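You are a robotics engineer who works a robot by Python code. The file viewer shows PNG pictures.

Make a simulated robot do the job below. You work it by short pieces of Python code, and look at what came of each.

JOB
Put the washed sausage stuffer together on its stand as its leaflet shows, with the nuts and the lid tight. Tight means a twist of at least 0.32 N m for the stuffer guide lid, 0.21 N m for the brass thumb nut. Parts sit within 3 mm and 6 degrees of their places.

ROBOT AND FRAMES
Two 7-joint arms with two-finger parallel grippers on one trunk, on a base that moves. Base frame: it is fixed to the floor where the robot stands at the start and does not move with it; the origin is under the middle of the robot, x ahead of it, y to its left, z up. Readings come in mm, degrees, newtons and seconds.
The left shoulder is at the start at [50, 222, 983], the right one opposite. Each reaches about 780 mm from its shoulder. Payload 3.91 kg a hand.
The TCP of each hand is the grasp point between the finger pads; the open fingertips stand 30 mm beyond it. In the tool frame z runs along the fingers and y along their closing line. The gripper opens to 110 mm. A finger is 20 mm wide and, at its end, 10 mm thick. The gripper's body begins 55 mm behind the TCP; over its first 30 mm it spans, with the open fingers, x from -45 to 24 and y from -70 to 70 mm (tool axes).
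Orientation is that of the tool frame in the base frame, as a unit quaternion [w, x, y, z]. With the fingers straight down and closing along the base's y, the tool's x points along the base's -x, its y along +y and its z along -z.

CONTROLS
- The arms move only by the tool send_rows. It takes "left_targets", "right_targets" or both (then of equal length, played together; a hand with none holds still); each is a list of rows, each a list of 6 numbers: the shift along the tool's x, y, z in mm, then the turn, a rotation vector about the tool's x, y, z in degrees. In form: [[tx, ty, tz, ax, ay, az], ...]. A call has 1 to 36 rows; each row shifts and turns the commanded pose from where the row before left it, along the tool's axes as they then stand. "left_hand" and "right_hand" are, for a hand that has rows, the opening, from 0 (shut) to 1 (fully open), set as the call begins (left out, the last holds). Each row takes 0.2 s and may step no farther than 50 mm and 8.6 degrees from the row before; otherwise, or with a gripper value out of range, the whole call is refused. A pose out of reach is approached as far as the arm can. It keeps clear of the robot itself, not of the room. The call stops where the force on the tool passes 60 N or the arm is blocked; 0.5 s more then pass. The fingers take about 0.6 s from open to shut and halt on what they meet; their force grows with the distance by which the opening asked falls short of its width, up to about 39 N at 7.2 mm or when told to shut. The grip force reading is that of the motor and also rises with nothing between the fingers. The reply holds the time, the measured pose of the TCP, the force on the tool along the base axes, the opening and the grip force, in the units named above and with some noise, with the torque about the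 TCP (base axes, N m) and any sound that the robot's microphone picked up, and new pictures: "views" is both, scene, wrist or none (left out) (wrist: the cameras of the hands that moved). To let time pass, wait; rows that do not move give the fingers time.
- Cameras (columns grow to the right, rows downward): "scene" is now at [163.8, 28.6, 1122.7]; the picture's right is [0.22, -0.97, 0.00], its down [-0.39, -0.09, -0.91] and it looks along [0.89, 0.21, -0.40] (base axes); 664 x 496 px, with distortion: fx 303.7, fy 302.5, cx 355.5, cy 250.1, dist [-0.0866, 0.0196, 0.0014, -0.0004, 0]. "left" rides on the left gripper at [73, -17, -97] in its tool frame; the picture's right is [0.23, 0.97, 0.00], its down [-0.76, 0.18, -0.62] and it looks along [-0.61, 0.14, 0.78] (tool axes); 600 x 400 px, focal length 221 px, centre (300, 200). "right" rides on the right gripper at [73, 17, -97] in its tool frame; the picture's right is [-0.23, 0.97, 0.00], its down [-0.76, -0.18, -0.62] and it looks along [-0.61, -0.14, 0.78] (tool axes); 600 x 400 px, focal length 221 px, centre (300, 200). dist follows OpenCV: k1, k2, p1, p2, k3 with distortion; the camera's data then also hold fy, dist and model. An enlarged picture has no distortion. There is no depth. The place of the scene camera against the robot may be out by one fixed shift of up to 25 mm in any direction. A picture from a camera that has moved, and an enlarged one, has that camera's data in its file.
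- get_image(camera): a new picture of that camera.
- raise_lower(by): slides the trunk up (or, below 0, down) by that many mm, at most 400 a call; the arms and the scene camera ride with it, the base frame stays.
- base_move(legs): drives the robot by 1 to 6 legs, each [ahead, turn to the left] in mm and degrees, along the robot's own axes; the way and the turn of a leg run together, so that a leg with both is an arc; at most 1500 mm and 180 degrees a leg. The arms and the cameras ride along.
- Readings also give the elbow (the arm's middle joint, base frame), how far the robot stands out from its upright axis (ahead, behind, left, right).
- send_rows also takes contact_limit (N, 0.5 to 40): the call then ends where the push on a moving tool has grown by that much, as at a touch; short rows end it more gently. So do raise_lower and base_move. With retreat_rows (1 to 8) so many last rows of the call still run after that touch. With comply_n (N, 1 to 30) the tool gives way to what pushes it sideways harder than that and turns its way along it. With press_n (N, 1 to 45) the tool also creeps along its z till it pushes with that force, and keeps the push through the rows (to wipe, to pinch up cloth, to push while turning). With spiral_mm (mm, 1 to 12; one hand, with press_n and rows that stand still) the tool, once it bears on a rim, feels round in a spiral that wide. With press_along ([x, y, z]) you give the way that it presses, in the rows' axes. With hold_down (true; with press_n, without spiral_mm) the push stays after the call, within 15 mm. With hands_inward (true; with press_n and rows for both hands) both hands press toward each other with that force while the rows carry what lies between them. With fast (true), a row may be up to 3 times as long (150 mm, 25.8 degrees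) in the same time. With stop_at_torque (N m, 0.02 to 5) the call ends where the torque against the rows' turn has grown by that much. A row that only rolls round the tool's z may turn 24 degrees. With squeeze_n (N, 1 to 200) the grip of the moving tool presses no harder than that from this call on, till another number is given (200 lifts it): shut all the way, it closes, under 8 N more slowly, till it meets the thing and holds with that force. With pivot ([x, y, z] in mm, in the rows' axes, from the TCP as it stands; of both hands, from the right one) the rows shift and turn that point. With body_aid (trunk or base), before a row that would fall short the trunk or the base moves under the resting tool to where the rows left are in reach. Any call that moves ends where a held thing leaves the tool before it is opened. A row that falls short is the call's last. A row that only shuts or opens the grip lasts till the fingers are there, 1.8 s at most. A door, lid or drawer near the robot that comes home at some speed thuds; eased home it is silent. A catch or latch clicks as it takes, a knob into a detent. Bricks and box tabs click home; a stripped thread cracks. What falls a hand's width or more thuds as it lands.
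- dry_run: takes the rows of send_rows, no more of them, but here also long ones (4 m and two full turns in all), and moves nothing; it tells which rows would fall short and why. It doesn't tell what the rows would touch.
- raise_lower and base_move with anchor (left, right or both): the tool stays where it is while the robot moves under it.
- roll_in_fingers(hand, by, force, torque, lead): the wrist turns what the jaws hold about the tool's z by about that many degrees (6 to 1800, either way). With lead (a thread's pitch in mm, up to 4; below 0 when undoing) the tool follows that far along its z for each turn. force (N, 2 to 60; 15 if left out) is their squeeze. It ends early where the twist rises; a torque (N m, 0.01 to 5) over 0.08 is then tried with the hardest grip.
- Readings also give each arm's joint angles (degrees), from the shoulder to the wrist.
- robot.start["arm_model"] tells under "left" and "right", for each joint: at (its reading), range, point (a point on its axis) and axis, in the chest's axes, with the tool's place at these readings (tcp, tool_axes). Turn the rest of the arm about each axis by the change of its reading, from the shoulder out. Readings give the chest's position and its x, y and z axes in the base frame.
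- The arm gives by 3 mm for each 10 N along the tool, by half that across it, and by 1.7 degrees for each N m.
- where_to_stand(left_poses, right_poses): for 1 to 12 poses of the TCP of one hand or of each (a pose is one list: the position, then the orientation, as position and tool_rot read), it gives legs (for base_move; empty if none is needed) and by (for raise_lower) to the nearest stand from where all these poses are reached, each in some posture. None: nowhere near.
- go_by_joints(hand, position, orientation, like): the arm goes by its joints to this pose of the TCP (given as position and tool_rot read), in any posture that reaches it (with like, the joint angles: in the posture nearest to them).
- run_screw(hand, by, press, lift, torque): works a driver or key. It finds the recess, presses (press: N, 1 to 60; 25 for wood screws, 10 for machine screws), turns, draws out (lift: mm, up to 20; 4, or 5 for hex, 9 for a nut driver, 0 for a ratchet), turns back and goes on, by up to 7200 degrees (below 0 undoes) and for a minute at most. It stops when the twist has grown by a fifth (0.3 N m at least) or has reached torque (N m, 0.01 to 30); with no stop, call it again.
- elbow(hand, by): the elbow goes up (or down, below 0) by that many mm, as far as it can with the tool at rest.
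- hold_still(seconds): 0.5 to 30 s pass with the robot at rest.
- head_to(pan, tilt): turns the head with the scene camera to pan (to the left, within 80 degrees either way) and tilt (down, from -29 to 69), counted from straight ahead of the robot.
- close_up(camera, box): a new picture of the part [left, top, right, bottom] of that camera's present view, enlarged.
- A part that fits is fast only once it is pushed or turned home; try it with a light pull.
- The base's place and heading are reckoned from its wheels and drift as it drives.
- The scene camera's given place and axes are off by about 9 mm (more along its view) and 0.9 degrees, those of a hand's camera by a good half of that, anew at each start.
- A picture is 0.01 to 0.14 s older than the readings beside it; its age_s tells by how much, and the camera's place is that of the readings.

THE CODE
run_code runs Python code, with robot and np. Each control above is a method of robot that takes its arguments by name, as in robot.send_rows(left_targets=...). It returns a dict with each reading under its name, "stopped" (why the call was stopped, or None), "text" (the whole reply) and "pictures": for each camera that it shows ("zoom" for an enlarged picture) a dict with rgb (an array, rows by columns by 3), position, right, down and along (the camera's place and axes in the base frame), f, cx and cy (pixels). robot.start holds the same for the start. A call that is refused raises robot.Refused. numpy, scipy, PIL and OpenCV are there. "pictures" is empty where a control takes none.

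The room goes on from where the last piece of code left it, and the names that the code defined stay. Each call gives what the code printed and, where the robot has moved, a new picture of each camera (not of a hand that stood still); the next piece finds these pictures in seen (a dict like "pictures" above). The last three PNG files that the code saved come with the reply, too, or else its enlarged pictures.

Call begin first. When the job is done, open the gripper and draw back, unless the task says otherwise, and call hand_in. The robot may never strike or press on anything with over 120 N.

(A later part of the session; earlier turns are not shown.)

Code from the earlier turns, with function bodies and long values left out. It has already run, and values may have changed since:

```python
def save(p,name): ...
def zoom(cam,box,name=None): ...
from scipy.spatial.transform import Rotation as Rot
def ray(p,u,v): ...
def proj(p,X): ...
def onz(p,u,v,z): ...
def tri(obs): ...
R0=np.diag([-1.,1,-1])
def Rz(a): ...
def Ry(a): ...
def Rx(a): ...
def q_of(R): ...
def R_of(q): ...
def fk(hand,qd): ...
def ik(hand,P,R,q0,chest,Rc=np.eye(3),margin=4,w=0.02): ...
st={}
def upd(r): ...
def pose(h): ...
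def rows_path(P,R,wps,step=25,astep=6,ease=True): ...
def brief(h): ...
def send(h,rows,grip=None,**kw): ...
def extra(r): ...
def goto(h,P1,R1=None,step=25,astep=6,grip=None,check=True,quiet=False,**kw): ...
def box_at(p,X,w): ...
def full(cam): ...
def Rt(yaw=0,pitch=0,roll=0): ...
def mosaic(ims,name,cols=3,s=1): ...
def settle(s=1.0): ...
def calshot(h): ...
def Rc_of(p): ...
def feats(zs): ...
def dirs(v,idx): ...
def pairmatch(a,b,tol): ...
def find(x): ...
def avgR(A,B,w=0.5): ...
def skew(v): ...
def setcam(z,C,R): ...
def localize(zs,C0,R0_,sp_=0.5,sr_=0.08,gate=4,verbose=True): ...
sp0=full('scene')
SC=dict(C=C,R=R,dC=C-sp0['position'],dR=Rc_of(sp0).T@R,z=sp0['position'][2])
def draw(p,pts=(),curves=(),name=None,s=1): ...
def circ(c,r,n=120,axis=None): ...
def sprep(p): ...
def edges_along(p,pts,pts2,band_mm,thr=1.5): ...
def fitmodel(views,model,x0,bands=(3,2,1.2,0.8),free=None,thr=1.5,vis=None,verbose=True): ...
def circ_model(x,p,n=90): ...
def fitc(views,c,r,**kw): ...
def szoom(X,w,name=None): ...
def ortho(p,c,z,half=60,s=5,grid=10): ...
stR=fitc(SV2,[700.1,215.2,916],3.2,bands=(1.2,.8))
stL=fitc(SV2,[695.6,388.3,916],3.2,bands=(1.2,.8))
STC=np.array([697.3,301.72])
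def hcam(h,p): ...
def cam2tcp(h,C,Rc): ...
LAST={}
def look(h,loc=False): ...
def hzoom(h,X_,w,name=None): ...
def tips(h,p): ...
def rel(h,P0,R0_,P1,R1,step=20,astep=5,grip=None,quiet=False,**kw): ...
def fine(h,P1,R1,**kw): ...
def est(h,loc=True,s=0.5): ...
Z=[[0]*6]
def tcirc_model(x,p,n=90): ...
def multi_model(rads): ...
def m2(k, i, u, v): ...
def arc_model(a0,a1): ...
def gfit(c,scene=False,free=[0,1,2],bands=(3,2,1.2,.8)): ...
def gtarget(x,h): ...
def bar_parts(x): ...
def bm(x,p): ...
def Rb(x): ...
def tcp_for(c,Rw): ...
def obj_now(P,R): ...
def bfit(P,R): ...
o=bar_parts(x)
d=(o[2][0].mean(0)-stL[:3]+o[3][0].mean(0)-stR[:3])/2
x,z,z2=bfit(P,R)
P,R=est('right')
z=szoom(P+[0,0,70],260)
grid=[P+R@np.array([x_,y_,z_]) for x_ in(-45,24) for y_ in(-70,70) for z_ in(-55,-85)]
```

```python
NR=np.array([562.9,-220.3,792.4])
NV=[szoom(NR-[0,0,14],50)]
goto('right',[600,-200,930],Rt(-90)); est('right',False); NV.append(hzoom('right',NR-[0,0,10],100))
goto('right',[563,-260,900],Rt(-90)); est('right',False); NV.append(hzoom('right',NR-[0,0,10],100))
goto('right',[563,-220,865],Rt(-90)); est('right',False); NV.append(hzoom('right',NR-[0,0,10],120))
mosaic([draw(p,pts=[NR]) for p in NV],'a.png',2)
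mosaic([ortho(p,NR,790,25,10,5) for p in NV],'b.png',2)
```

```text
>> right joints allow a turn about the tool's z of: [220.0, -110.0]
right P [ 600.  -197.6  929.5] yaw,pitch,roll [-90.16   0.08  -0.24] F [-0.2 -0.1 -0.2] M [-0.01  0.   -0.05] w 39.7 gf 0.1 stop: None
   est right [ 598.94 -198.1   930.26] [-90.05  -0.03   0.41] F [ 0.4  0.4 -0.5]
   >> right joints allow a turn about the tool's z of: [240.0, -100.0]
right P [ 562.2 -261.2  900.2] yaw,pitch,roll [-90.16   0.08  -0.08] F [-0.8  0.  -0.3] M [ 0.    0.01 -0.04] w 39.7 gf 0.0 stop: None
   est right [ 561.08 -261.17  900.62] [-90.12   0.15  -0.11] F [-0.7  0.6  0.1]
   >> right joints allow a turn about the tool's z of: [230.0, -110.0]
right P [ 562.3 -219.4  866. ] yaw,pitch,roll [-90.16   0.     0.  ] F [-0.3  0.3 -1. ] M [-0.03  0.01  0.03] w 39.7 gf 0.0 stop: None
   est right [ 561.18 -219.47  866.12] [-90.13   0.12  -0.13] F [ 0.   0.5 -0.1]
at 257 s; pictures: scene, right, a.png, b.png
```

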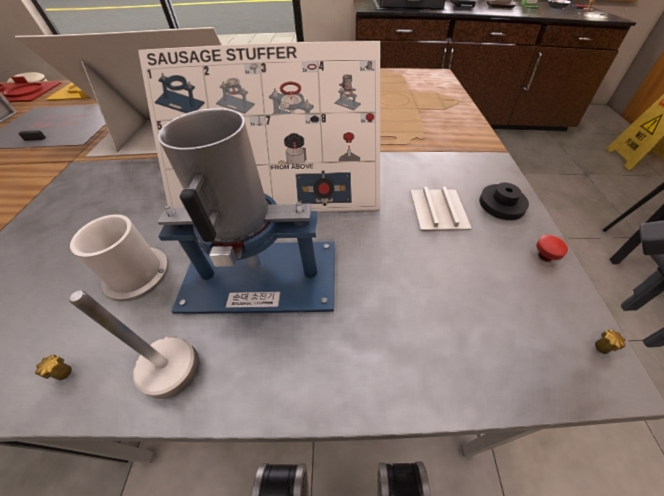

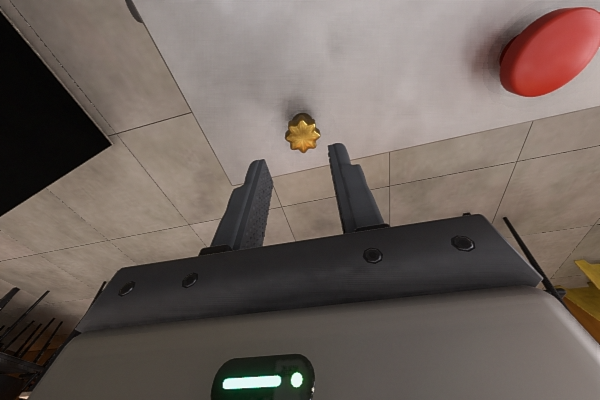

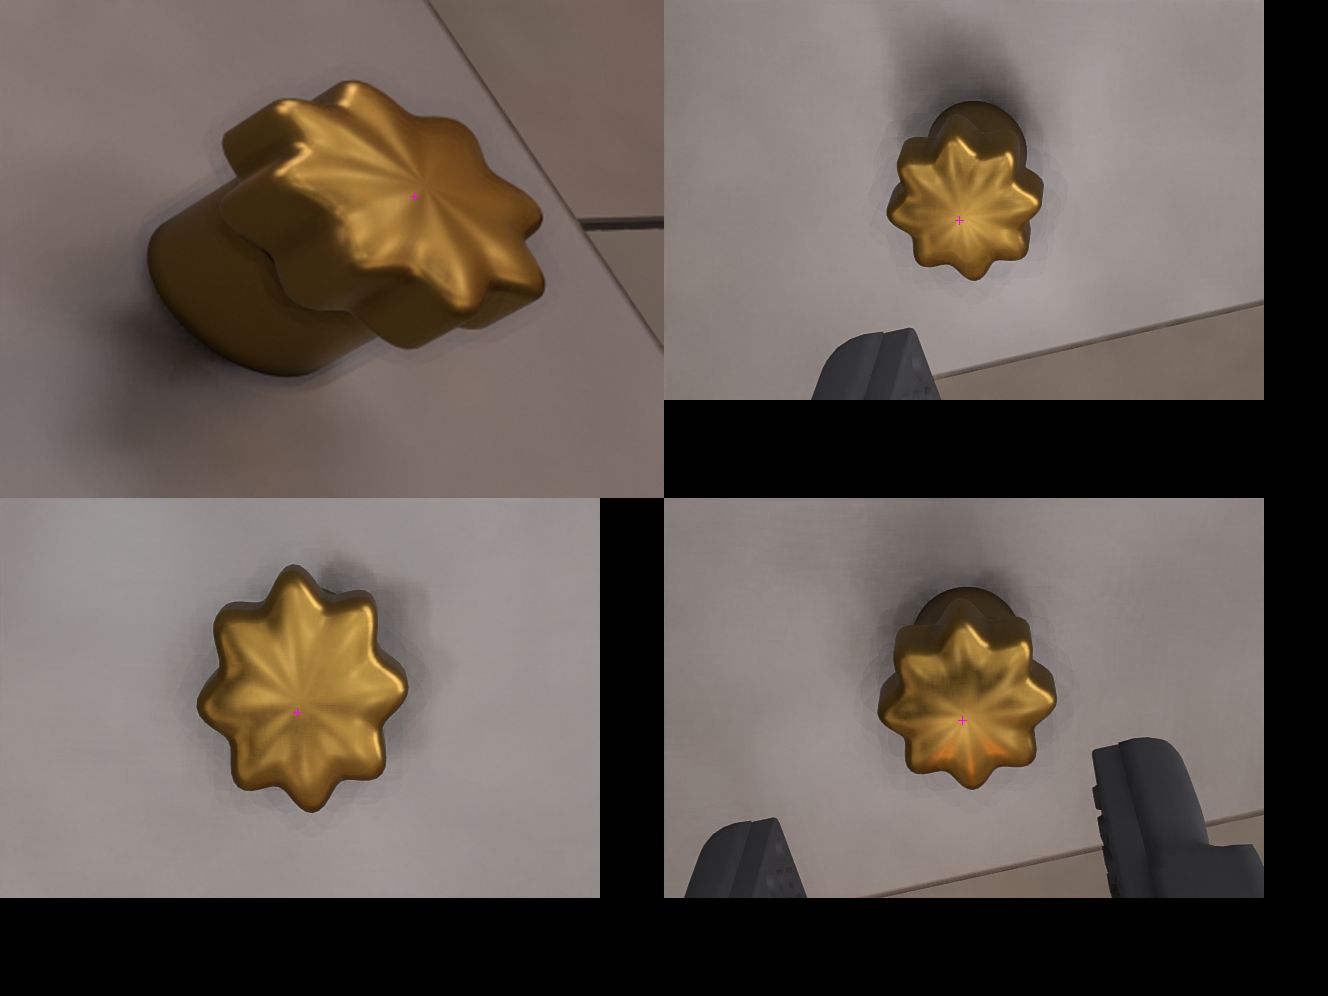

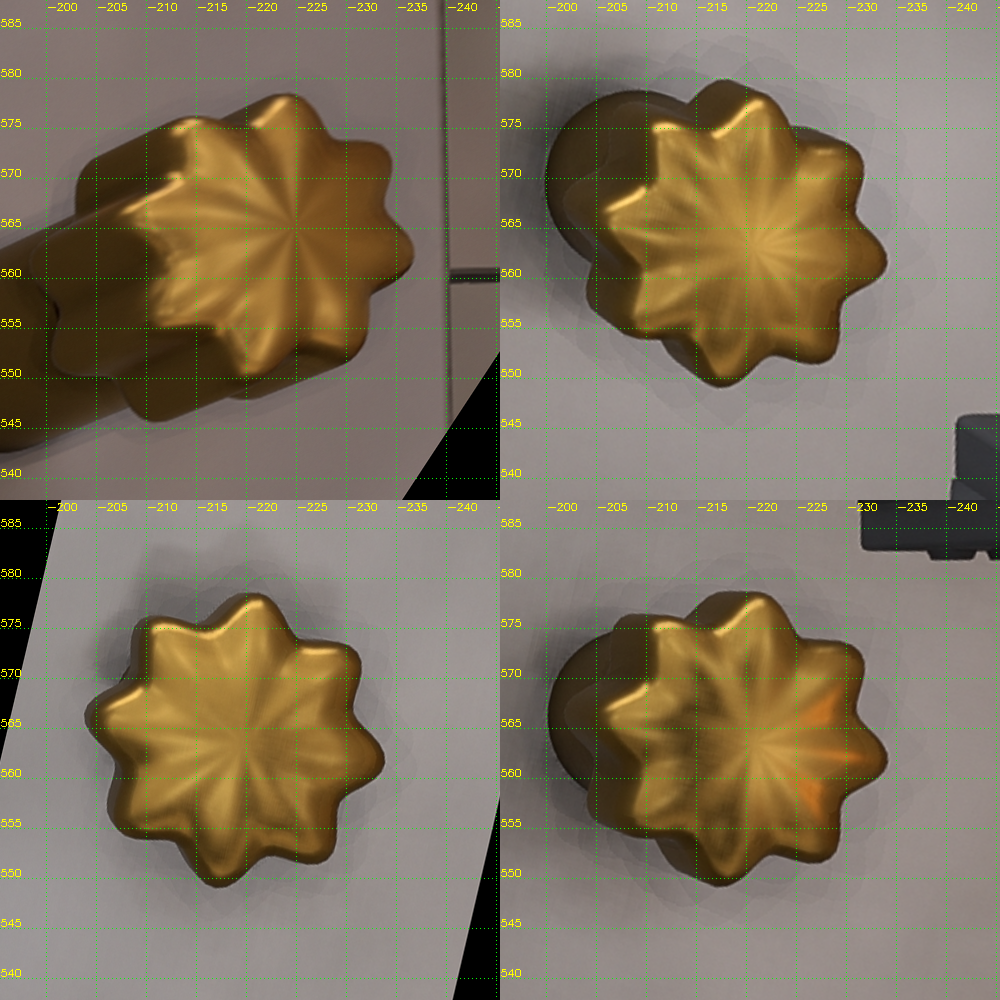

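```python
print(st['chest position'],st['trunk travel left (down, up)'],st['robot x, y, heading'])
def scal():
    global sp0
    sp0=full('scene')
    zs=[zoom('scene',b) for b in([140,40,400,235],[150,200,370,365])]
    C,R,n=localize(zs,SC['C'],SC['R'],5,0.5,15)
    if n>20: SC['C'],SC['R']=C,R
    print('   scene at',SC['C'],'given',sp0['position'])
scal()
def nut_model(x,p):
    # x: centre of base (3), lobe angle, head height, tilt x, tilt y
    Rr=Rx(x[5])@Ry(x[6]); c=np.array(x[:3]); v=p['position']-c; a0=np.arctan2(v[1],v[0]) if 'a0' not in p else p['a0']; p['a0']=a0
    a=a0+np.pi+np.radians(np.linspace(-75,75,70)); ph=np.radians(x[3])
    f=lambda a:c+np.stack([(13.6+1.4*np.cos(8*(a-ph)))*np.cos(a),(13.6+1.4*np.cos(8*(a-ph)))*np.sin(a),x[4]+0*a],1)@Rr.T
    b=a0+np.radians(np.linspace(-55,55,30))
    g=lambda a:c+np.stack([10.3*np.cos(a),10.3*np.sin(a),0.5+0*a],1)@Rr.T
    return np.vstack([f(a),g(b)]),np.vstack([f(a+.003),g(b+.01)])
xn=fitmodel(NV[1:],nut_model,[563.9,-219,760,-8,29.5,0,0],free=[0,1,2,3,4],bands=(1.5,1,.6))
mosaic([draw(p,curves=[nut_model(xn,p)[0]]) for p in NV[1:]],'a.png',2)
```

```text
[258.6, 169.0, 1079.4] [-324.0, 159.0] [259.5, 167.5, 0.2]
   loc n 214 inl 182 med mm 0.23 d [ 0.02 -0.02  0.01 -0.06 -0.09 -2.94]
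   scene at [ 401.79  147.25 1171.35] given [ 399.1  169.3 1166.4]
   fit [ 564.01 -218.89  760.89   -8.53   29.65    0.      0.  ] n 290 inl 284 med 0.07
at 257 s; pictures: a.png
```

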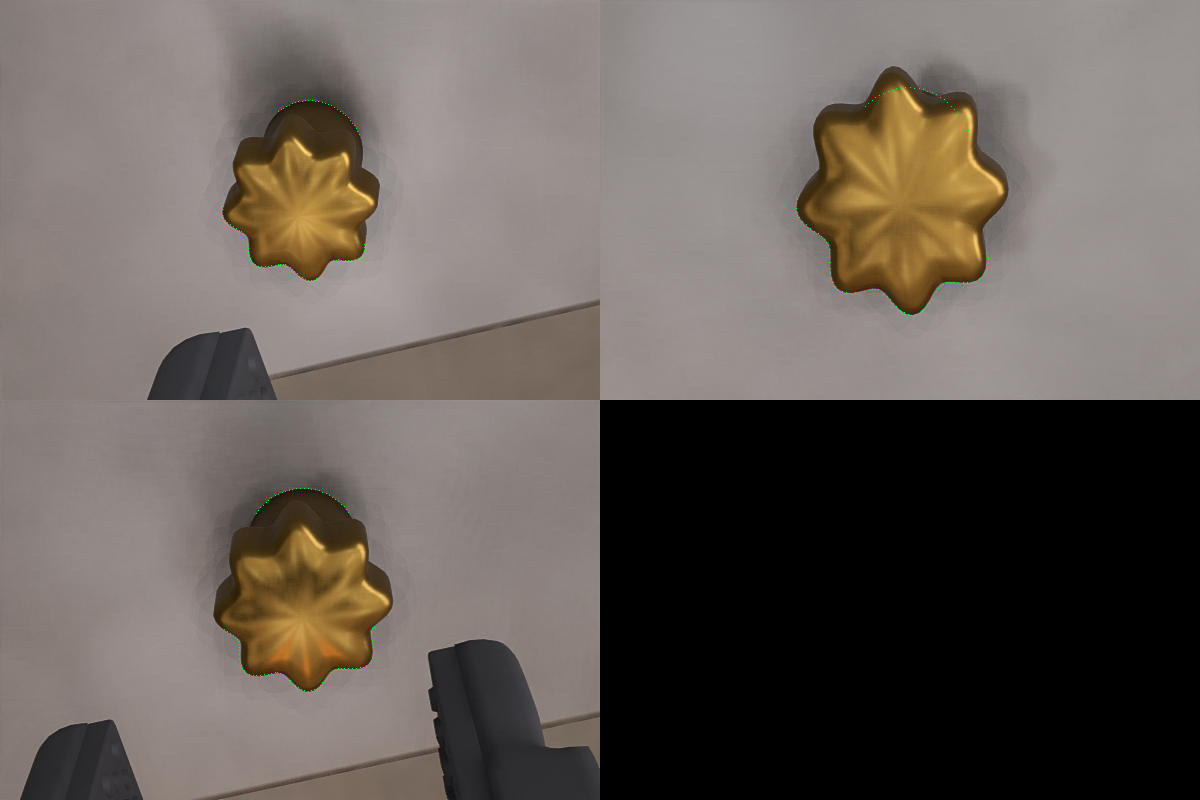

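```python
def nfit(h,x0,free=[0,1,2,3],w=140,bands=(2,1.2,.7),name='a.png'):
    z=hzoom(h,np.array(x0[:3])+[0,0,18],w); x=fitmodel([z],nut_model,x0,free=free,bands=bands)
    draw(z,curves=[nut_model(x,z)[0]],name=name,s=1.3); return x
Rg=Rt(-76)
fine('right',xn[:3]+[0,0,72],Rg,step=10); P,R=est('right',False); xn=nfit('right',xn)
fine('right',xn[:3]+[0,0,49],Rg,step=4,contact_limit=4); P,R=est('right',False); xn=nfit('right',xn)
print(R.T@(xn[:3]-P))
```

```text
right P [ 565.7 -220.9  833.4] yaw,pitch,roll [-75.87  -0.21  -0.27] F [ 0.7 -0.2  0.3] M [-0.01  0.01 -0.02] w 39.7 gf 0.0 stop: None
   est right [ 565.22 -220.66  832.85] [-76.01  -0.33  -0.18] F [ 0.3  0.4 -0.2]
   fit [ 564.09 -219.24  760.86   -8.61   29.65    0.      0.  ] n 100 inl 100 med 0.04
right P [ 563.8 -219.5  808.4] yaw,pitch,roll [-75.62  -0.11   0.23] F [ 0.4 -0.1 -0.4] M [ 0.02 -0.01  0.03] w 39.7 gf 0.0 stop: None
   est right [ 563.94 -218.72  808.36] [-75.6   -0.09   0.18] F [ 0.   0.2 -0.4]
   fit [ 563.85 -219.63  760.54   -8.42   29.65    0.      0.  ] n 100 inl 97 med 0.06
[-0.79 -0.46 47.82]
at 261 s; pictures: scene, right, a.png
```

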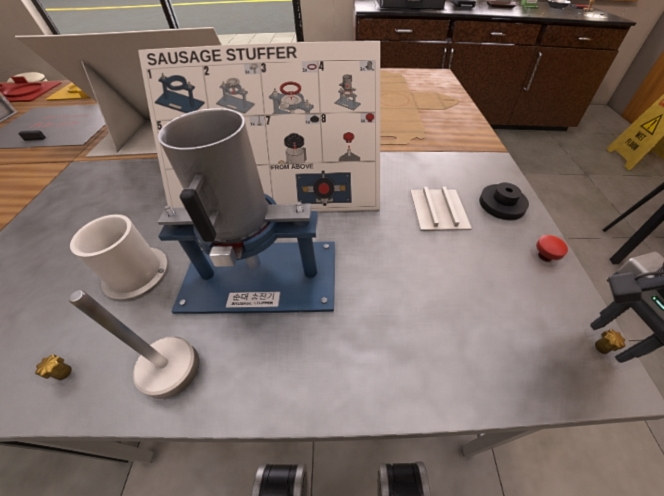

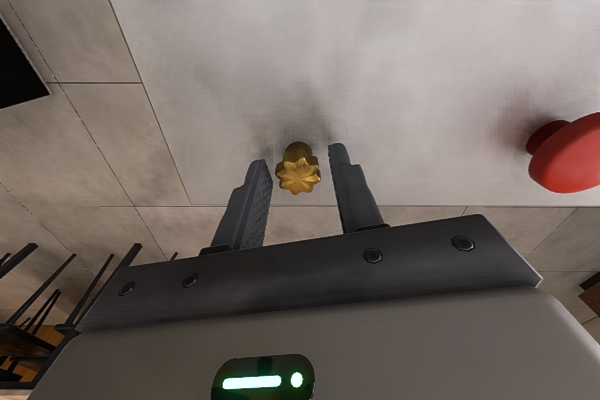

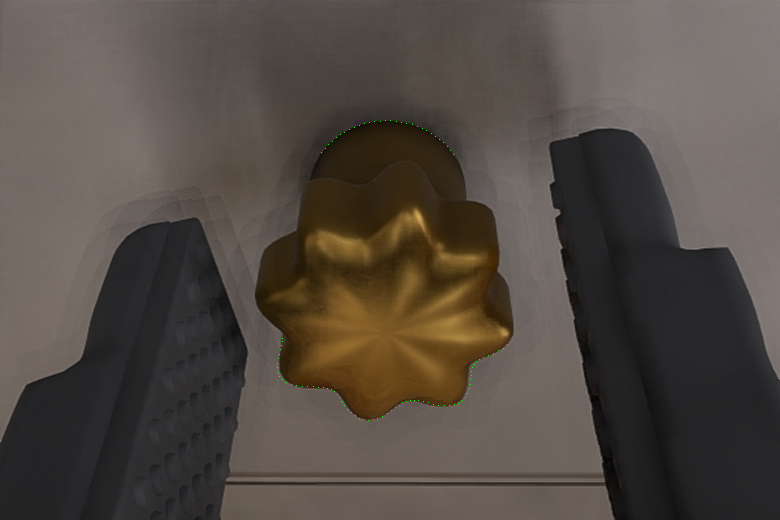

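```python
d=R.T@(xn[:3]-P); send('right',[[d[0],d[1],-0.5,0,0,0]]+Z); P,R=est('right',False); xn=nfit('right',xn); print(R.T@(xn[:3]-P))
send('right',Z*4,grip=0,squeeze_n=8); brief('right')
send('right',Z*3,grip=0,squeeze_n=30); brief('right')
rel('right',P,R,P+[0,0,30],R,step=6); P,R=est('right',False)
xn=nfit('right',np.r_[P+R@[0,0,48.3],xn[3:]]); print(R.T@(xn[:3]-P))
xn2=nfit('right',xn,free=[0,1,2,3,5,6]); print(R.T@(xn2[:3]-P))
```

```text
est right [ 564.06 -220.13  810.11] [-75.59  -0.12   0.15] F [0.4 0.3 0.1]
   fit [ 563.96 -220.05  762.23   -8.4    29.65    0.      0.  ] n 100 inl 99 med 0.06
[ 0.2  -0.2  47.88]
right P [ 563.9 -218.9  810.2] yaw,pitch,roll [-75.62  -0.18   0.14] F [ 0.  -0.1 -1. ] M [-0.03  0.01  0.  ] w 26.7 gf 7.9 stop: None
right P [ 563.9 -218.9  810.2] yaw,pitch,roll [-75.62  -0.11   0.23] F [-0.7  0.3  0.6] M [-0.02  0.    0.  ] w 26.3 gf 26.3 stop: None
right P [ 563.5 -219.3  842.1] yaw,pitch,roll [-75.62  -0.18   0.14] F [ 0.3 -0.2 -1.1] M [0.02 0.   0.03] w 26.3 gf 26.2 stop: None
   est right [ 562.71 -219.73  841.28] [-75.65  -0.11   0.18] F [ 0.   0.3 -1.1]
   fit [ 563.2  -219.54  792.58   -8.29   29.65    0.      0.  ] n 100 inl 90 med 0.06
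[ 0.15  0.37 48.7 ]
   fit [ 563.24 -220.22  790.51   -7.41   29.65    2.53   -0.28] n 99 inl 97 med 0.04
[-0.51  0.23 50.77]
at 267 s; pictures: scene, right, a.png
```

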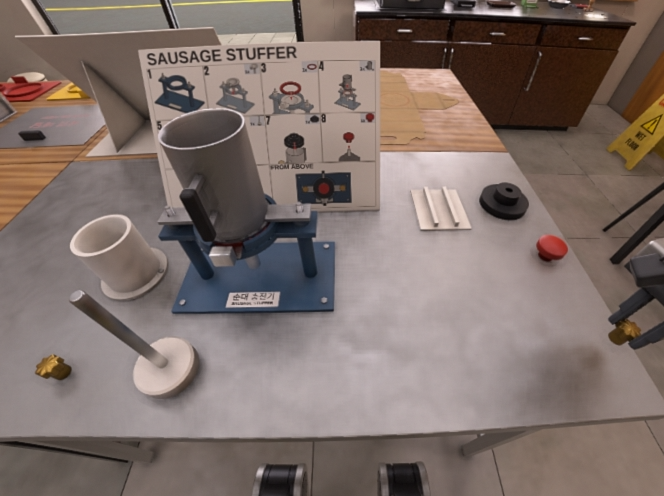

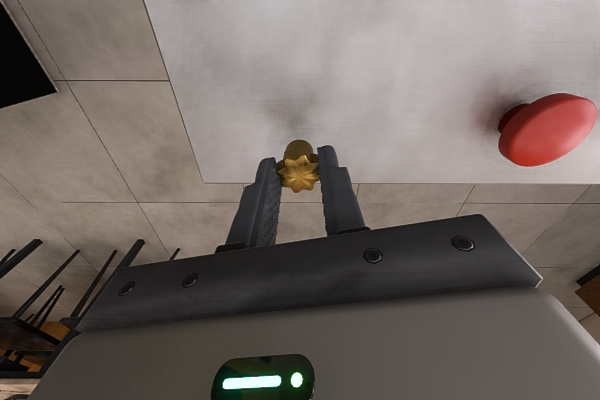

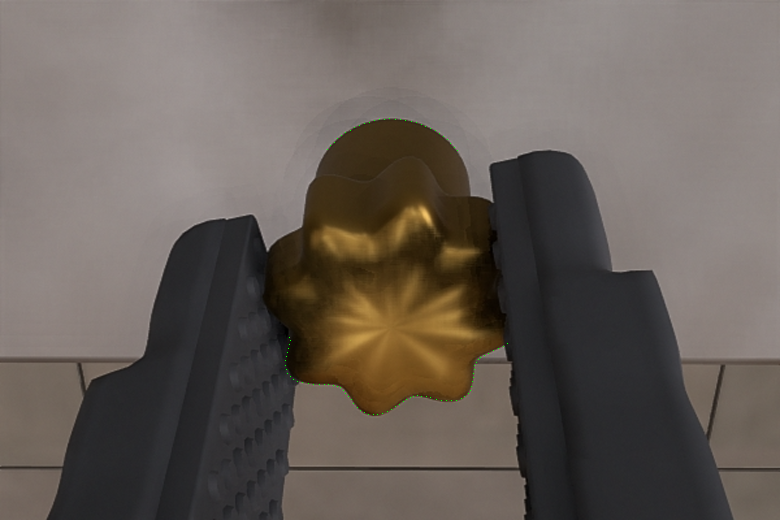

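```python
noff=np.array([0.15,0.3,48.5])
SR=np.array([699.1,215.6,917.1]); SL=np.array([695.52,387.84,917.1])
goto('right',[580,-200,1010],Rt(-76))
goto('right',[695,130,1010],Rt(-75))
Rn=Rt(-70)
goto('right',np.r_[SR[:2],1005],Rn,step=12,contact_limit=6); P,R=est('right'); print(st['right_joint angles'])
fine('right',SR+[0,0,10]-Rn@noff,Rn,step=6,contact_limit=4); P,R=est('right'); scal()
BT=np.array([697.25,302.05,1023.9])
rm=multi_model([(43.55,0),(41.35,0)])
def rimfit(h,name='b.png'):
    p=LAST[h]; x=fitmodel([p],rm,[*BT,0,0],free=[0,1,2],bands=(1.2,.8,.6))
    z=hzoom(h,BT+(LAST[h]['tcp'][0]-BT)*[.4,.4,0],450); x=fitmodel([z],rm,x,free=[0,1,2],bands=(.8,.6))
    draw(z,curves=[rm(x,z)[0]],name=name); return x[:3]-BT
def nutview(h,S,name='a.png',w=60):
    P,R=LAST[h]['tcp']; nb=P+R@noff
    z=szoom(S+[0,0,8],w); draw(z,curves=[circ(nb,10.3),circ(S,3),circ([*S[:2],903.6],5.2)],name=name,s=1.3); print('nut base - stud',nb-S); return z
print('rim err',rimfit('right')); z=nutview('right',SR)
```

```text
>> right joints allow a turn about the tool's z of: [240.0, -100.0]
right P [ 579.7 -200.5 1007.2] yaw,pitch,roll [-76.19  -0.02   0.16] F [ 0.  -0.7 -1.8] M [0.   0.03 0.  ] w 26.3 gf 26.0 stop: None
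   >> right joints allow a turn about the tool's z of: [240.0, -140.0]
right P [ 694.5  129.3 1009.9] yaw,pitch,roll [-75.05   0.25  -0.05] F [ 0.5 -0.1 -1.1] M [-0.01 -0.01 -0.02] w 26.3 gf 25.8 stop: None
   >> right joints allow a turn about the tool's z of: [240.0, -130.0]
right P [ 698.8  216.3 1007.2] yaw,pitch,roll [-70.05   0.03  -0.16] F [ 0.4  0.2 -1.4] M [0.   0.   0.01] w 26.3 gf 25.7 stop: None
   loc n 88 inl 71 med mm 0.28 d [-0.   -0.01  0.03  0.08 -0.32 -0.1 ]
   est right [ 698.15  215.8  1006.76] [-70.11  -0.02  -0.16] F [ 0.6 -1.2 -0.6]
[108.2, 3.4, -92.1, 74.8, -72.0, 93.9, -38.1]
right P [700.1 214.6 975.7] yaw,pitch,roll [-69.48   0.03  -0.16] F [-0.3 -0.3 -2. ] M [ 0.01 -0.01  0.04] w 26.3 gf 25.9 stop: None
   loc n 29 inl 23 med mm 0.23 d [-0.04  0.03  0.03  0.17 -0.17  0.29]
   est right [698.94 214.62 975.51] [-69.61   0.01  -0.17] F [ 0.3 -0.1 -0.5]
   loc n 117 inl 93 med mm 0.23 d [-0.03 -0.03 -0.01  0.2  -0.33  0.14]
   scene at [ 401.99  146.92 1171.49] given [ 399.2  169.4 1166.3]
   fit [ 696.75  302.23 1024.47    0.      0.  ] n 75 inl 74 med 0.06
   fit [ 696.76  302.22 1024.46    0.      0.  ] n 70 inl 68 med 0.06
rim err [-0.49  0.17  0.56]
nut base - stud [-0.07 -0.77  9.91]
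at 280 s; pictures: scene, right, b.png, a.png
```

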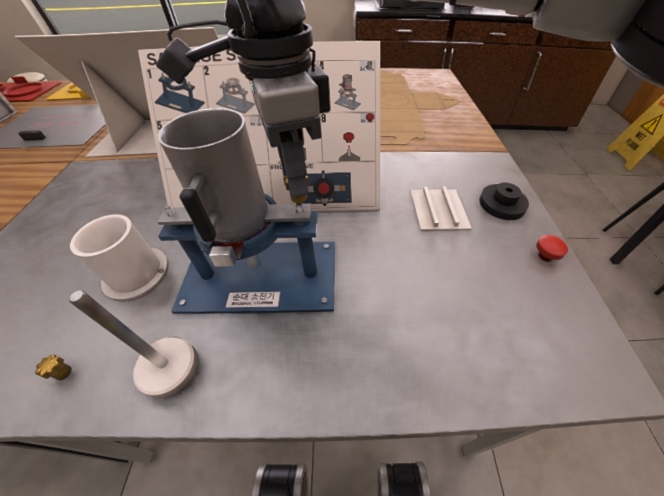

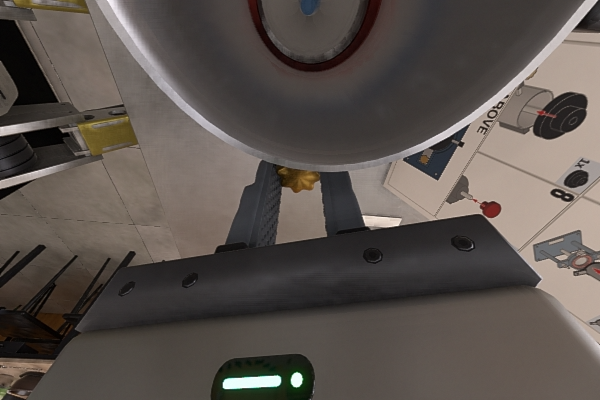

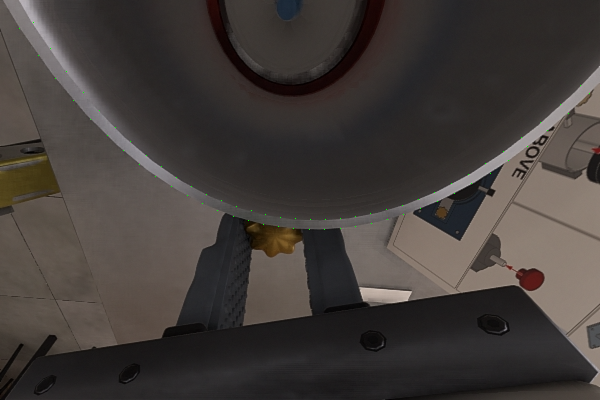

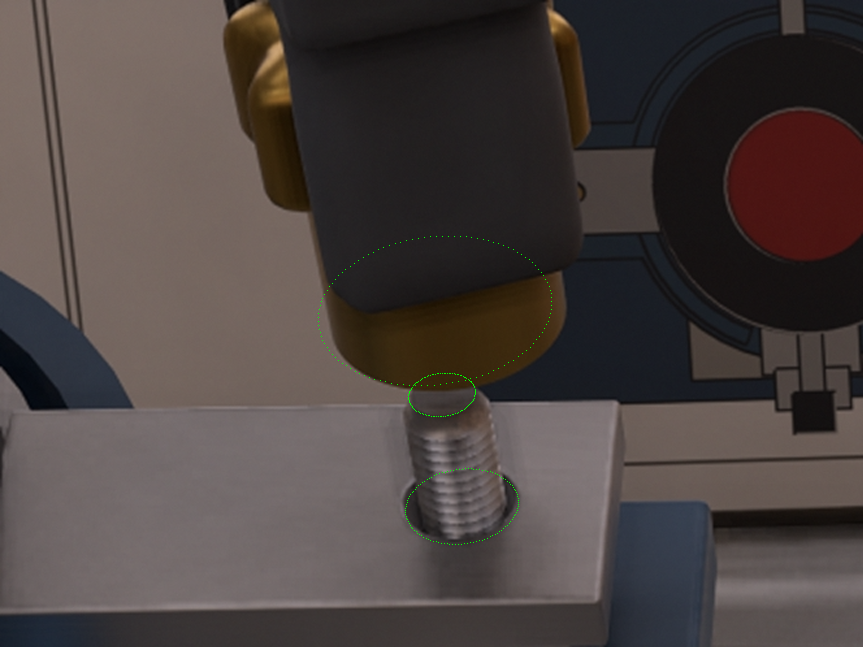

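```python
rel('right',P,R,P+[-0.3,1.2,-7.5],R,step=2,contact_limit=3); P,R=est('right')
print('rim err',rimfit('right')); z=nutview('right',SR)
```

```text
right P [700.4 216.4 968.5] yaw,pitch,roll [-69.48   0.03  -0.16] F [ 0.5  0.3 -1. ] M [ 0.01 -0.01 -0.01] w 26.3 gf 25.9 stop: None
   loc n 10 inl 6 med mm 0.31 d [-0.01 -0.04  0.01 -0.19 -0.23 -0.09]
   est right [699.65 216.21 968.27] [-69.63   0.04  -0.22] F [ 0.   0.2 -1.6]
   fit [ 697.25  302.31 1024.46    0.      0.  ] n 75 inl 71 med 0.07
   fit [ 697.26  302.29 1024.46    0.      0.  ] n 65 inl 64 med 0.07
rim err [0.01 0.24 0.56]
nut base - stud [0.59 0.82 2.67]
at 282 s; pictures: scene, right, b.png, a.png
```

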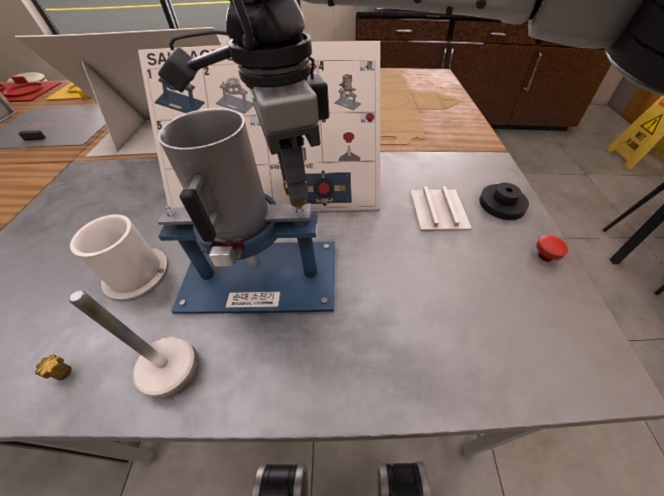

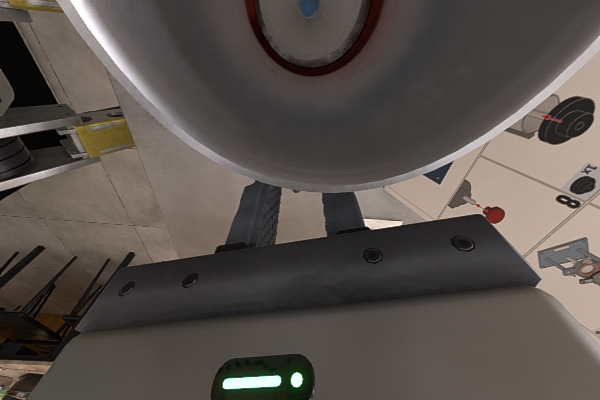

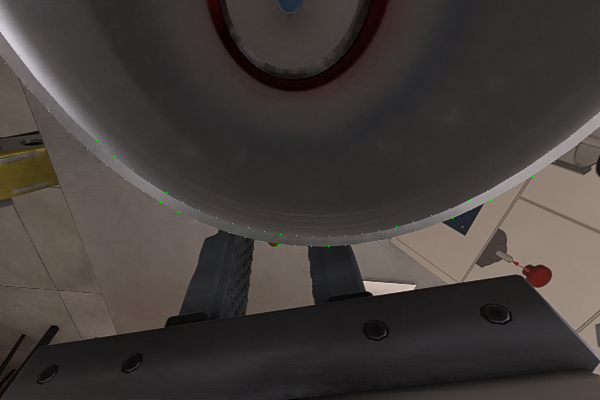

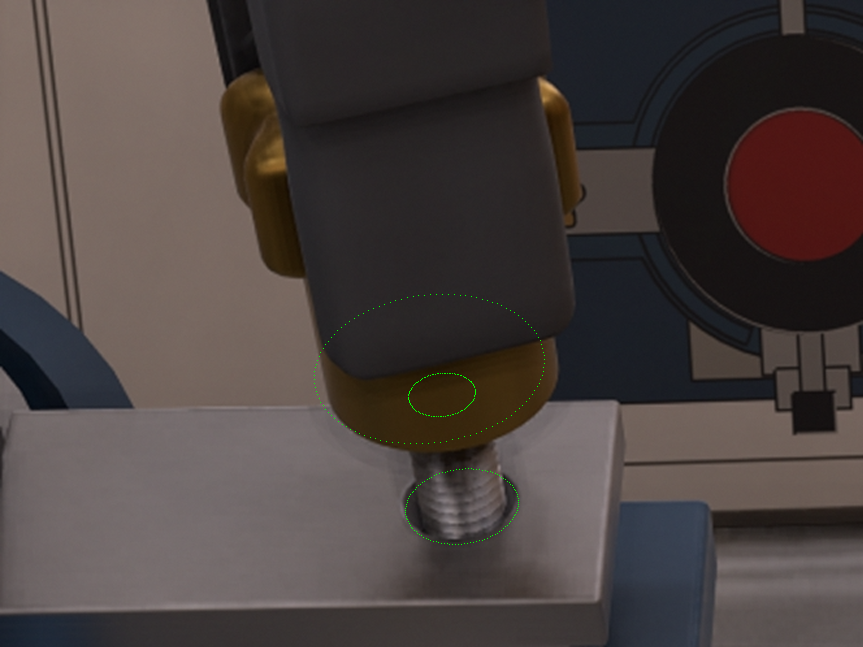

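```python
rel('right',P,R,P+[-0.5,-0.1,-1],R,step=1,contact_limit=3)
rel('right',P,R,P+[0,0,-15],R,step=0.8,contact_limit=4); P,R=est('right')
print('rim err',rimfit('right')); z=nutview('right',SR)
```

```text
right P [699.3 216.2 967.5] yaw,pitch,roll [-69.64  -0.04  -0.25] F [ 0.5  0.1 -1.4] M [ 0.02  0.02 -0.01] w 26.3 gf 26.2 stop: None
   >> stopped in row 14 (right hand): the force on the tool changed by as much as was asked; the commanded pose now lies on the row's line, as far along as the tool got
right P [699.6 216.6 959.9] yaw,pitch,roll [-69.48   0.03  -0.16] F [ 0.8 -0.7  0.6] M [0.   0.   0.04] w 26.3 gf 25.6 stop: stopped in row 14 (right hand): the force on the tool changed by as much as was asked; the commanded pose now lies on the row's line, as far along as the tool got
   est right [698.35 216.6  959.9 ] [-69.59   0.    -0.21] F [-1.2 -2.8  0. ]
   fit [ 696.89  302.69 1025.52    0.      0.  ] n 60 inl 55 med 0.07
   fit [ 696.89  302.74 1025.56    0.      0.  ] n 48 inl 44 med 0.07
rim err [-0.36  0.69  1.66]
nut base - stud [-0.69  1.19 -5.7 ]
at 286 s; pictures: scene, right, b.png, a.png
```

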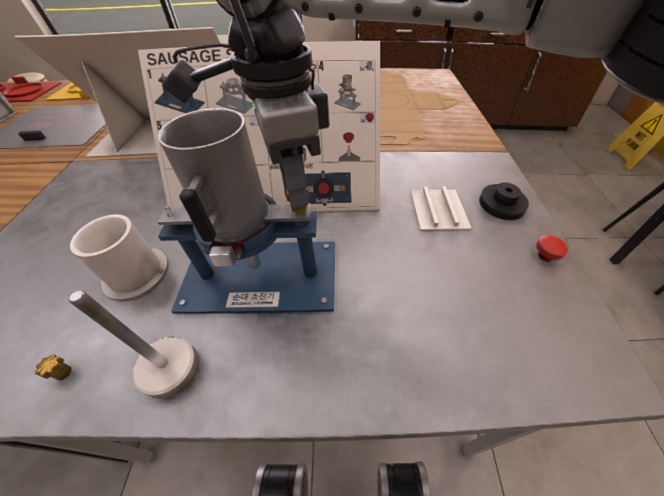

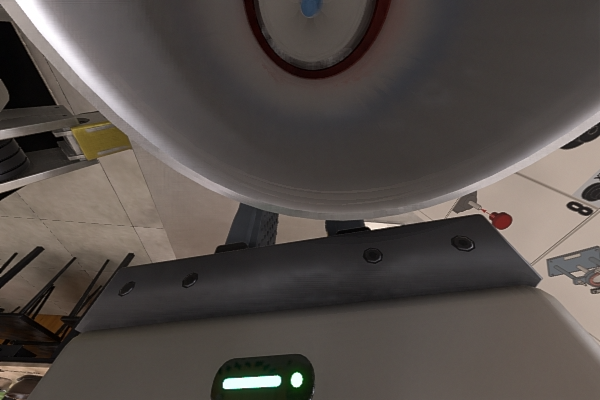

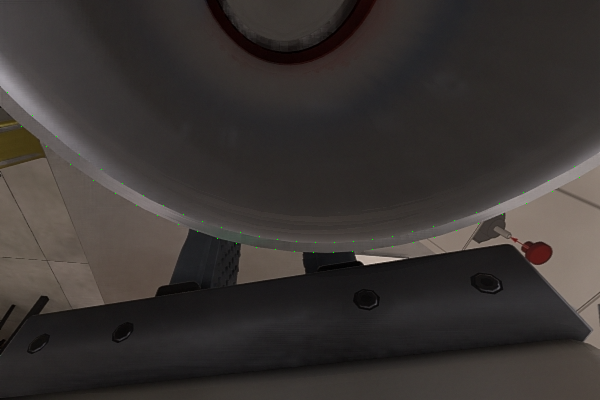

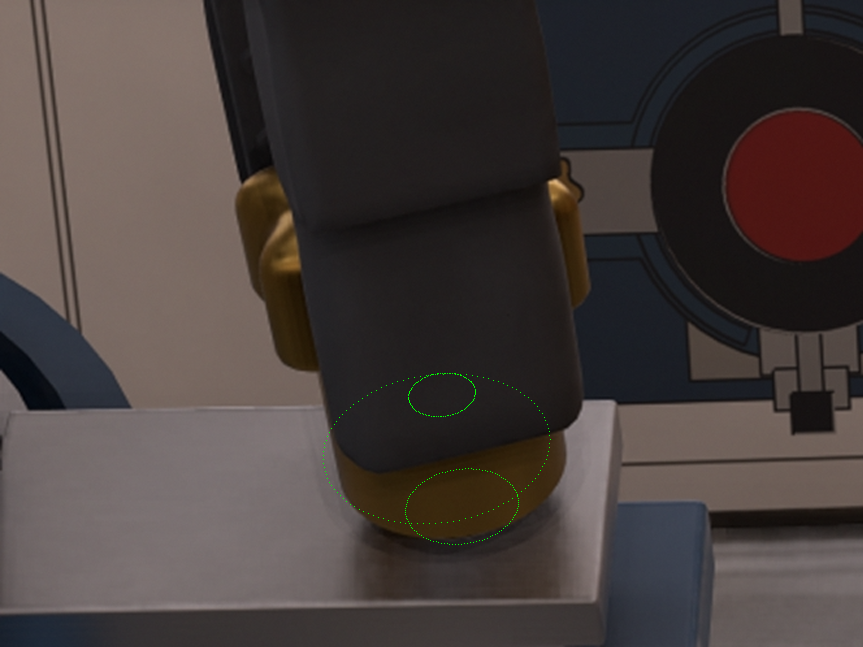

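```python
rel('right',P,R,P+[0.1,-0.35,0],R,step=1)
r=send('right',Z*5,press_n=4); brief('right'); extra(r)
r=send('right',[[0,0,0,0,0,4.5]]*10+Z*2,press_n=4,stop_at_torque=0.15); brief('right'); extra(r)
P,R=est('right',False); print('rim err',rimfit('right')); z=nutview('right',SR)
```

```text
right P [699.6 216.6 959.9] yaw,pitch,roll [-69.48   0.03  -0.16] F [-3.2 -1.2 -1.4] M [-0.04 -0.02 -0.05] w 26.3 gf 26.5 stop: None
right P [699.6 216.7 959.9] yaw,pitch,roll [-69.48   0.06  -0.32] F [-3.6 -3.4  2.1] M [ 0.03 -0.04  0.02] w 26.3 gf 25.9 stop: None
   >> right joints allow a turn about the tool's z of: [240.0, -130.0]
right P [700.  215.8 958.4] yaw,pitch,roll [-114.75   -0.03   -0.16] F [ 0.  -2.5  3.1] M [-0.02  0.01  0.02] w 26.3 gf 26.0 stop: None
   >> right joints allow a turn about the tool's z of: [170.0, -180.0]
   est right [699.16 216.28 958.16] [-114.77   -0.05   -0.17] F [ 0.6 -3.1  2. ]
   fit [ 697.62  302.04 1023.93    0.      0.  ] n 55 inl 48 med 0.07
   fit [ 697.5   301.97 1023.84    0.      0.  ] n 52 inl 47 med 0.08
rim err [ 0.25 -0.08 -0.06]
nut base - stud [ 0.25  0.71 -7.44]
at 291 s; pictures: scene, right, b.png, a.png
```

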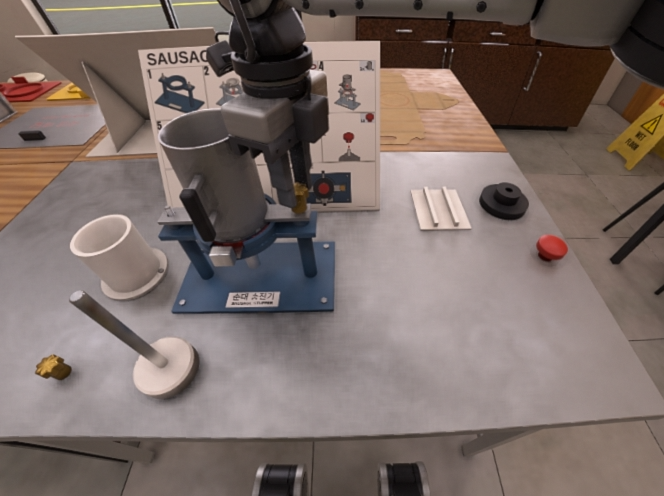

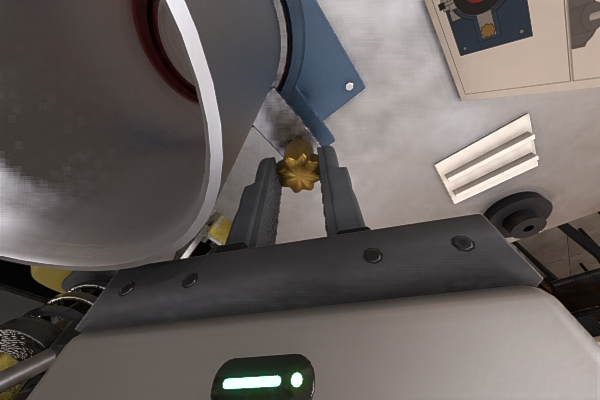

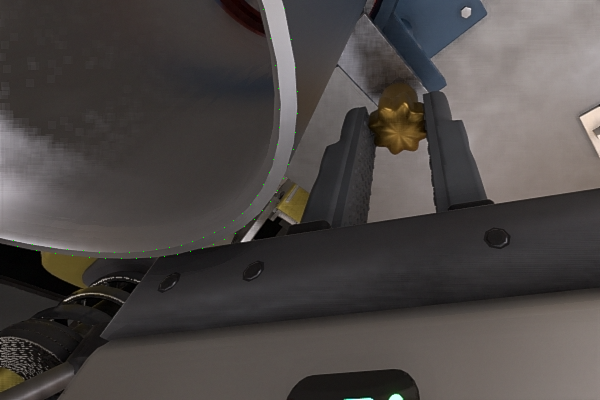

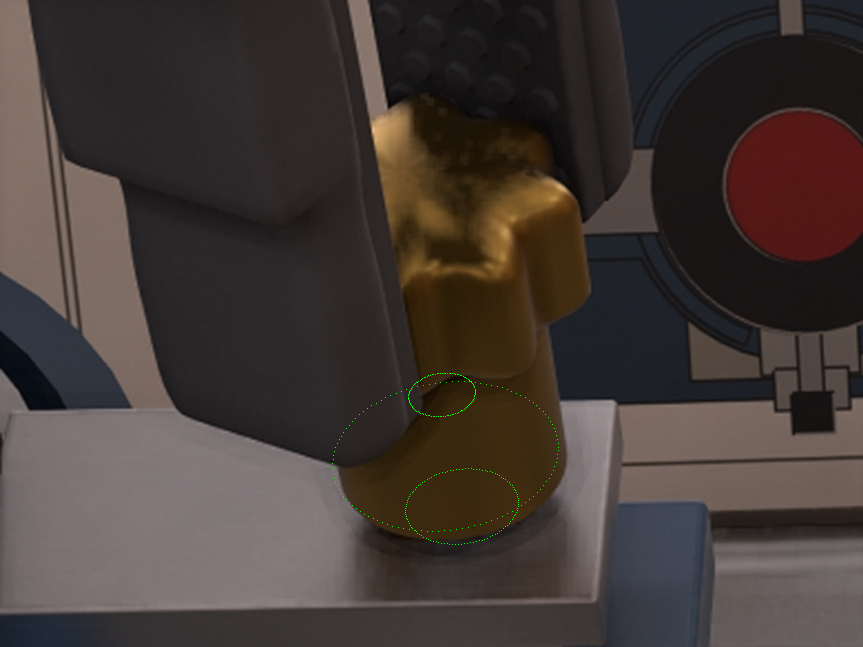

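```python
def shift(h,d,**kw):
    P,R=pose(h); return send(h,[[float(v) for v in R.T@np.array(d,float)]+[0,0,0]]+Z*3,**kw)
def nut_z(S,z0,name=None):
    z=szoom([*S[:2],915],50); v=z['position']-S; a0=np.degrees(np.arctan2(v[1],v[0]))
    x=fitmodel([z],arc_model(a0-60,a0+60),[*S[:2],z0,10.3],free=[2],bands=(1.0,.6,.4),verbose=False)
    if name: draw(z,curves=[arc_model(a0-60,a0+60)(x,z)[0]],name=name,s=1.3)
    return x[2]
nz=nut_z(SR,909.3); print('nut z',nz)
shift('right',[0,-0.45,2.0]); brief('right'); print('nut z',nut_z(SR,nz))
shift('right',[0,0,-1.2]); brief('right')
def stroke(h,ang=45,pitch=1.25,tq=0.15,wopen=38,sq=30,n=6):
    send(h,Z*2,grip=wopen/110)
    r=send(h,[[0,0,0,0,0,-ang/3]]*3,contact_limit=8)
    if r['stopped']: brief(h); raise RuntimeError('back stroke stopped')
    send(h,Z*4,grip=0,squeeze_n=sq); F0=np.array(st[h+'_ft_force']); w=st[h+'_grip_width']
    r=send(h,[[0,0,pitch*ang/360/n,0,0,ang/n]]*n+Z*2,stop_at_torque=tq)
    P,R=pose(h); yaw=Rot.from_matrix(R@R0.T).as_euler('ZYX',degrees=True)[0]
    print('w',w,'F0',F0,'F1',np.array(st[h+'_ft_force']),'M',np.array(st[h+'_moment']),'P',P,'yaw %.1f'%yaw,r['stopped'] or '')
    for l in r['text'].split('\n'):
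        if 'sound' in l or 'heard' in l: print('  >>',l)
    return r,F0,np.array(st[h+'_ft_force'])
for i in range(4):
    r,F0,F1=stroke('right'); nz=nut_z(SR,nz,'a.png'); print('   nut z %.2f'%nz)
    if r['stopped']: break
```

```text
nut z 908.8666384793092
right P [700.  215.8 958.5] yaw,pitch,roll [-114.65    0.06   -0.1 ] F [-0.6 -0.1 -2.7] M [ 0.01 -0.02 -0.02] w 26.3 gf 25.5 stop: None
nut z 908.8659586233273
right P [700.  215.7 958.4] yaw,pitch,roll [-114.65    0.06   -0.1 ] F [ 0.8 -1.1  2.6] M [ 0.02  0.01 -0.03] w 26.3 gf 26.2 stop: None
w 26.2 F0 [-3.8 -0.7  0. ] F1 [-0.4  0.2  2.9] M [0.01 0.02 0.06] P [700.2 216.9 958. ] yaw -114.9 
   nut z 908.68
w 26.1 F0 [-2.9 -1.4 -0.1] F1 [-0.3 -0.3 -0.6] M [ 0.   -0.01 -0.02] P [700.2 217.6 959. ] yaw -114.9 
   nut z 908.30
w 26.2 F0 [-0.3 -0.4 -0.7] F1 [ 0.7 -0.3 -0.4] M [0.01 0.   0.  ] P [700.4 216.6 957.3] yaw -114.7 
   nut z 907.24
w 26.2 F0 [-2.1 -0.9  0.2] F1 [-0.1 -0.4 -0.2] M [ 0.    0.01 -0.01] P [700.1 216.  956.5] yaw -114.7 
   nut z 907.08
at 313 s; pictures: scene, a.png
```

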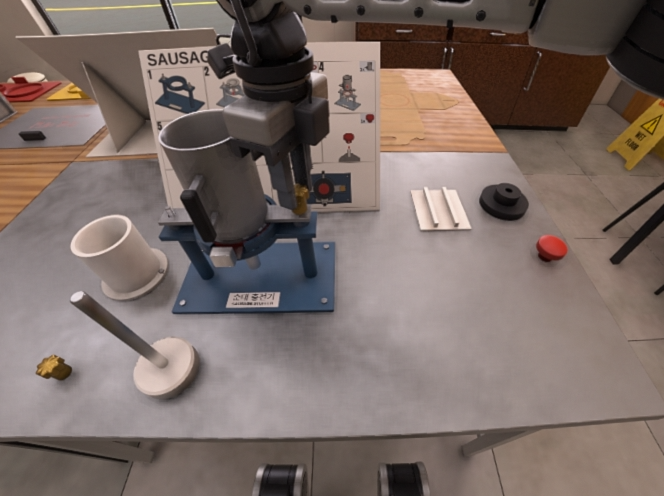

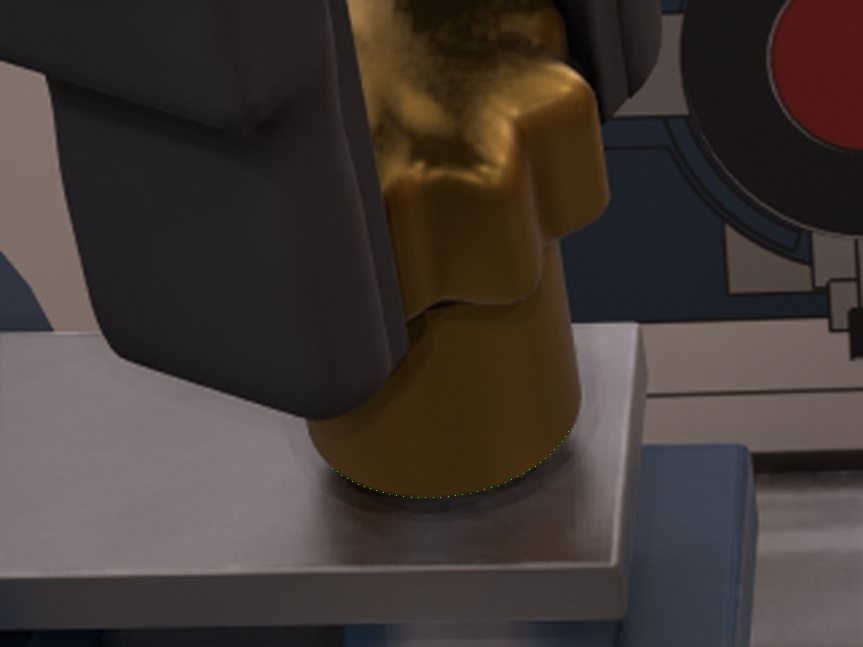

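```python
for i in range(8):
    r,F0,F1=stroke('right',pitch=2.0); nz=nut_z(SR,nz-0.2,'a.png'); print('   nut z %.2f'%nz, st['chest position'])
    if r['stopped']: break
```

```text
w 26.0 F0 [0.5 0.1 0.3] F1 [ 0.  -3.5  0.5] M [ 0.03 -0.04  0.05] P [699.6 217.3 956.9] yaw -114.9 
   nut z 906.75 [257.3, 169.2, 1080.8]
w 26.0 F0 [-0.5 -0.2  0.1] F1 [2.5 0.6 0.6] M [ 0.05 -0.02  0.03] P [699.8 217.6 957.9] yaw -114.8 
   nut z 907.23 [258.3, 170.0, 1077.8]
w 26.7 F0 [ 0.7 -0.1  0. ] F1 [-0.1 -0.2 -0.3] M [ 0.    0.   -0.05] P [699.7 216.8 957.2] yaw -114.5 
   nut z 908.26 [257.7, 169.0, 1079.8]
w 26.4 F0 [-3.6 -1.6 -0.6] F1 [0.2 0.  0.3] M [ 0.04  0.02 -0.05] P [699.5 215.7 958.5] yaw -114.7 
   nut z 908.08 [257.7, 169.0, 1079.8]
w 26.0 F0 [-0.8 -2.4  0.3] F1 [-1.2 -3.2  0.6] M [-0.01  0.02  0.05] P [699.4 215.6 958.3] yaw -114.6 
   nut z 907.59 [257.7, 168.2, 1077.7]
w 26.2 F0 [-3.9 -2.2  0.2] F1 [-0.1 -1.1  3.1] M [-0.03  0.02  0.05] P [698.9 215.5 958.2] yaw -114.7 
   nut z 906.67 [257.7, 168.4, 1077.7]
w 26.4 F0 [ 0.4  0.2 -0.2] F1 [-0.2 -0.7 -0.5] M [-0.02  0.01  0.04] P [699.9 217.  957.4] yaw -114.5 
   nut z 906.55 [257.9, 168.4, 1077.7]
w 26.3 F0 [-2.8 -0.9 -0.6] F1 [-1.4 -2.3 -2.2] M [ 0.1  -0.13 -0.01] P [700.1 215.1 955.6] yaw -114.5 
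   nut z 906.71 [258.3, 168.1, 1079.9]
at 354 s; pictures: scene, a.png
```

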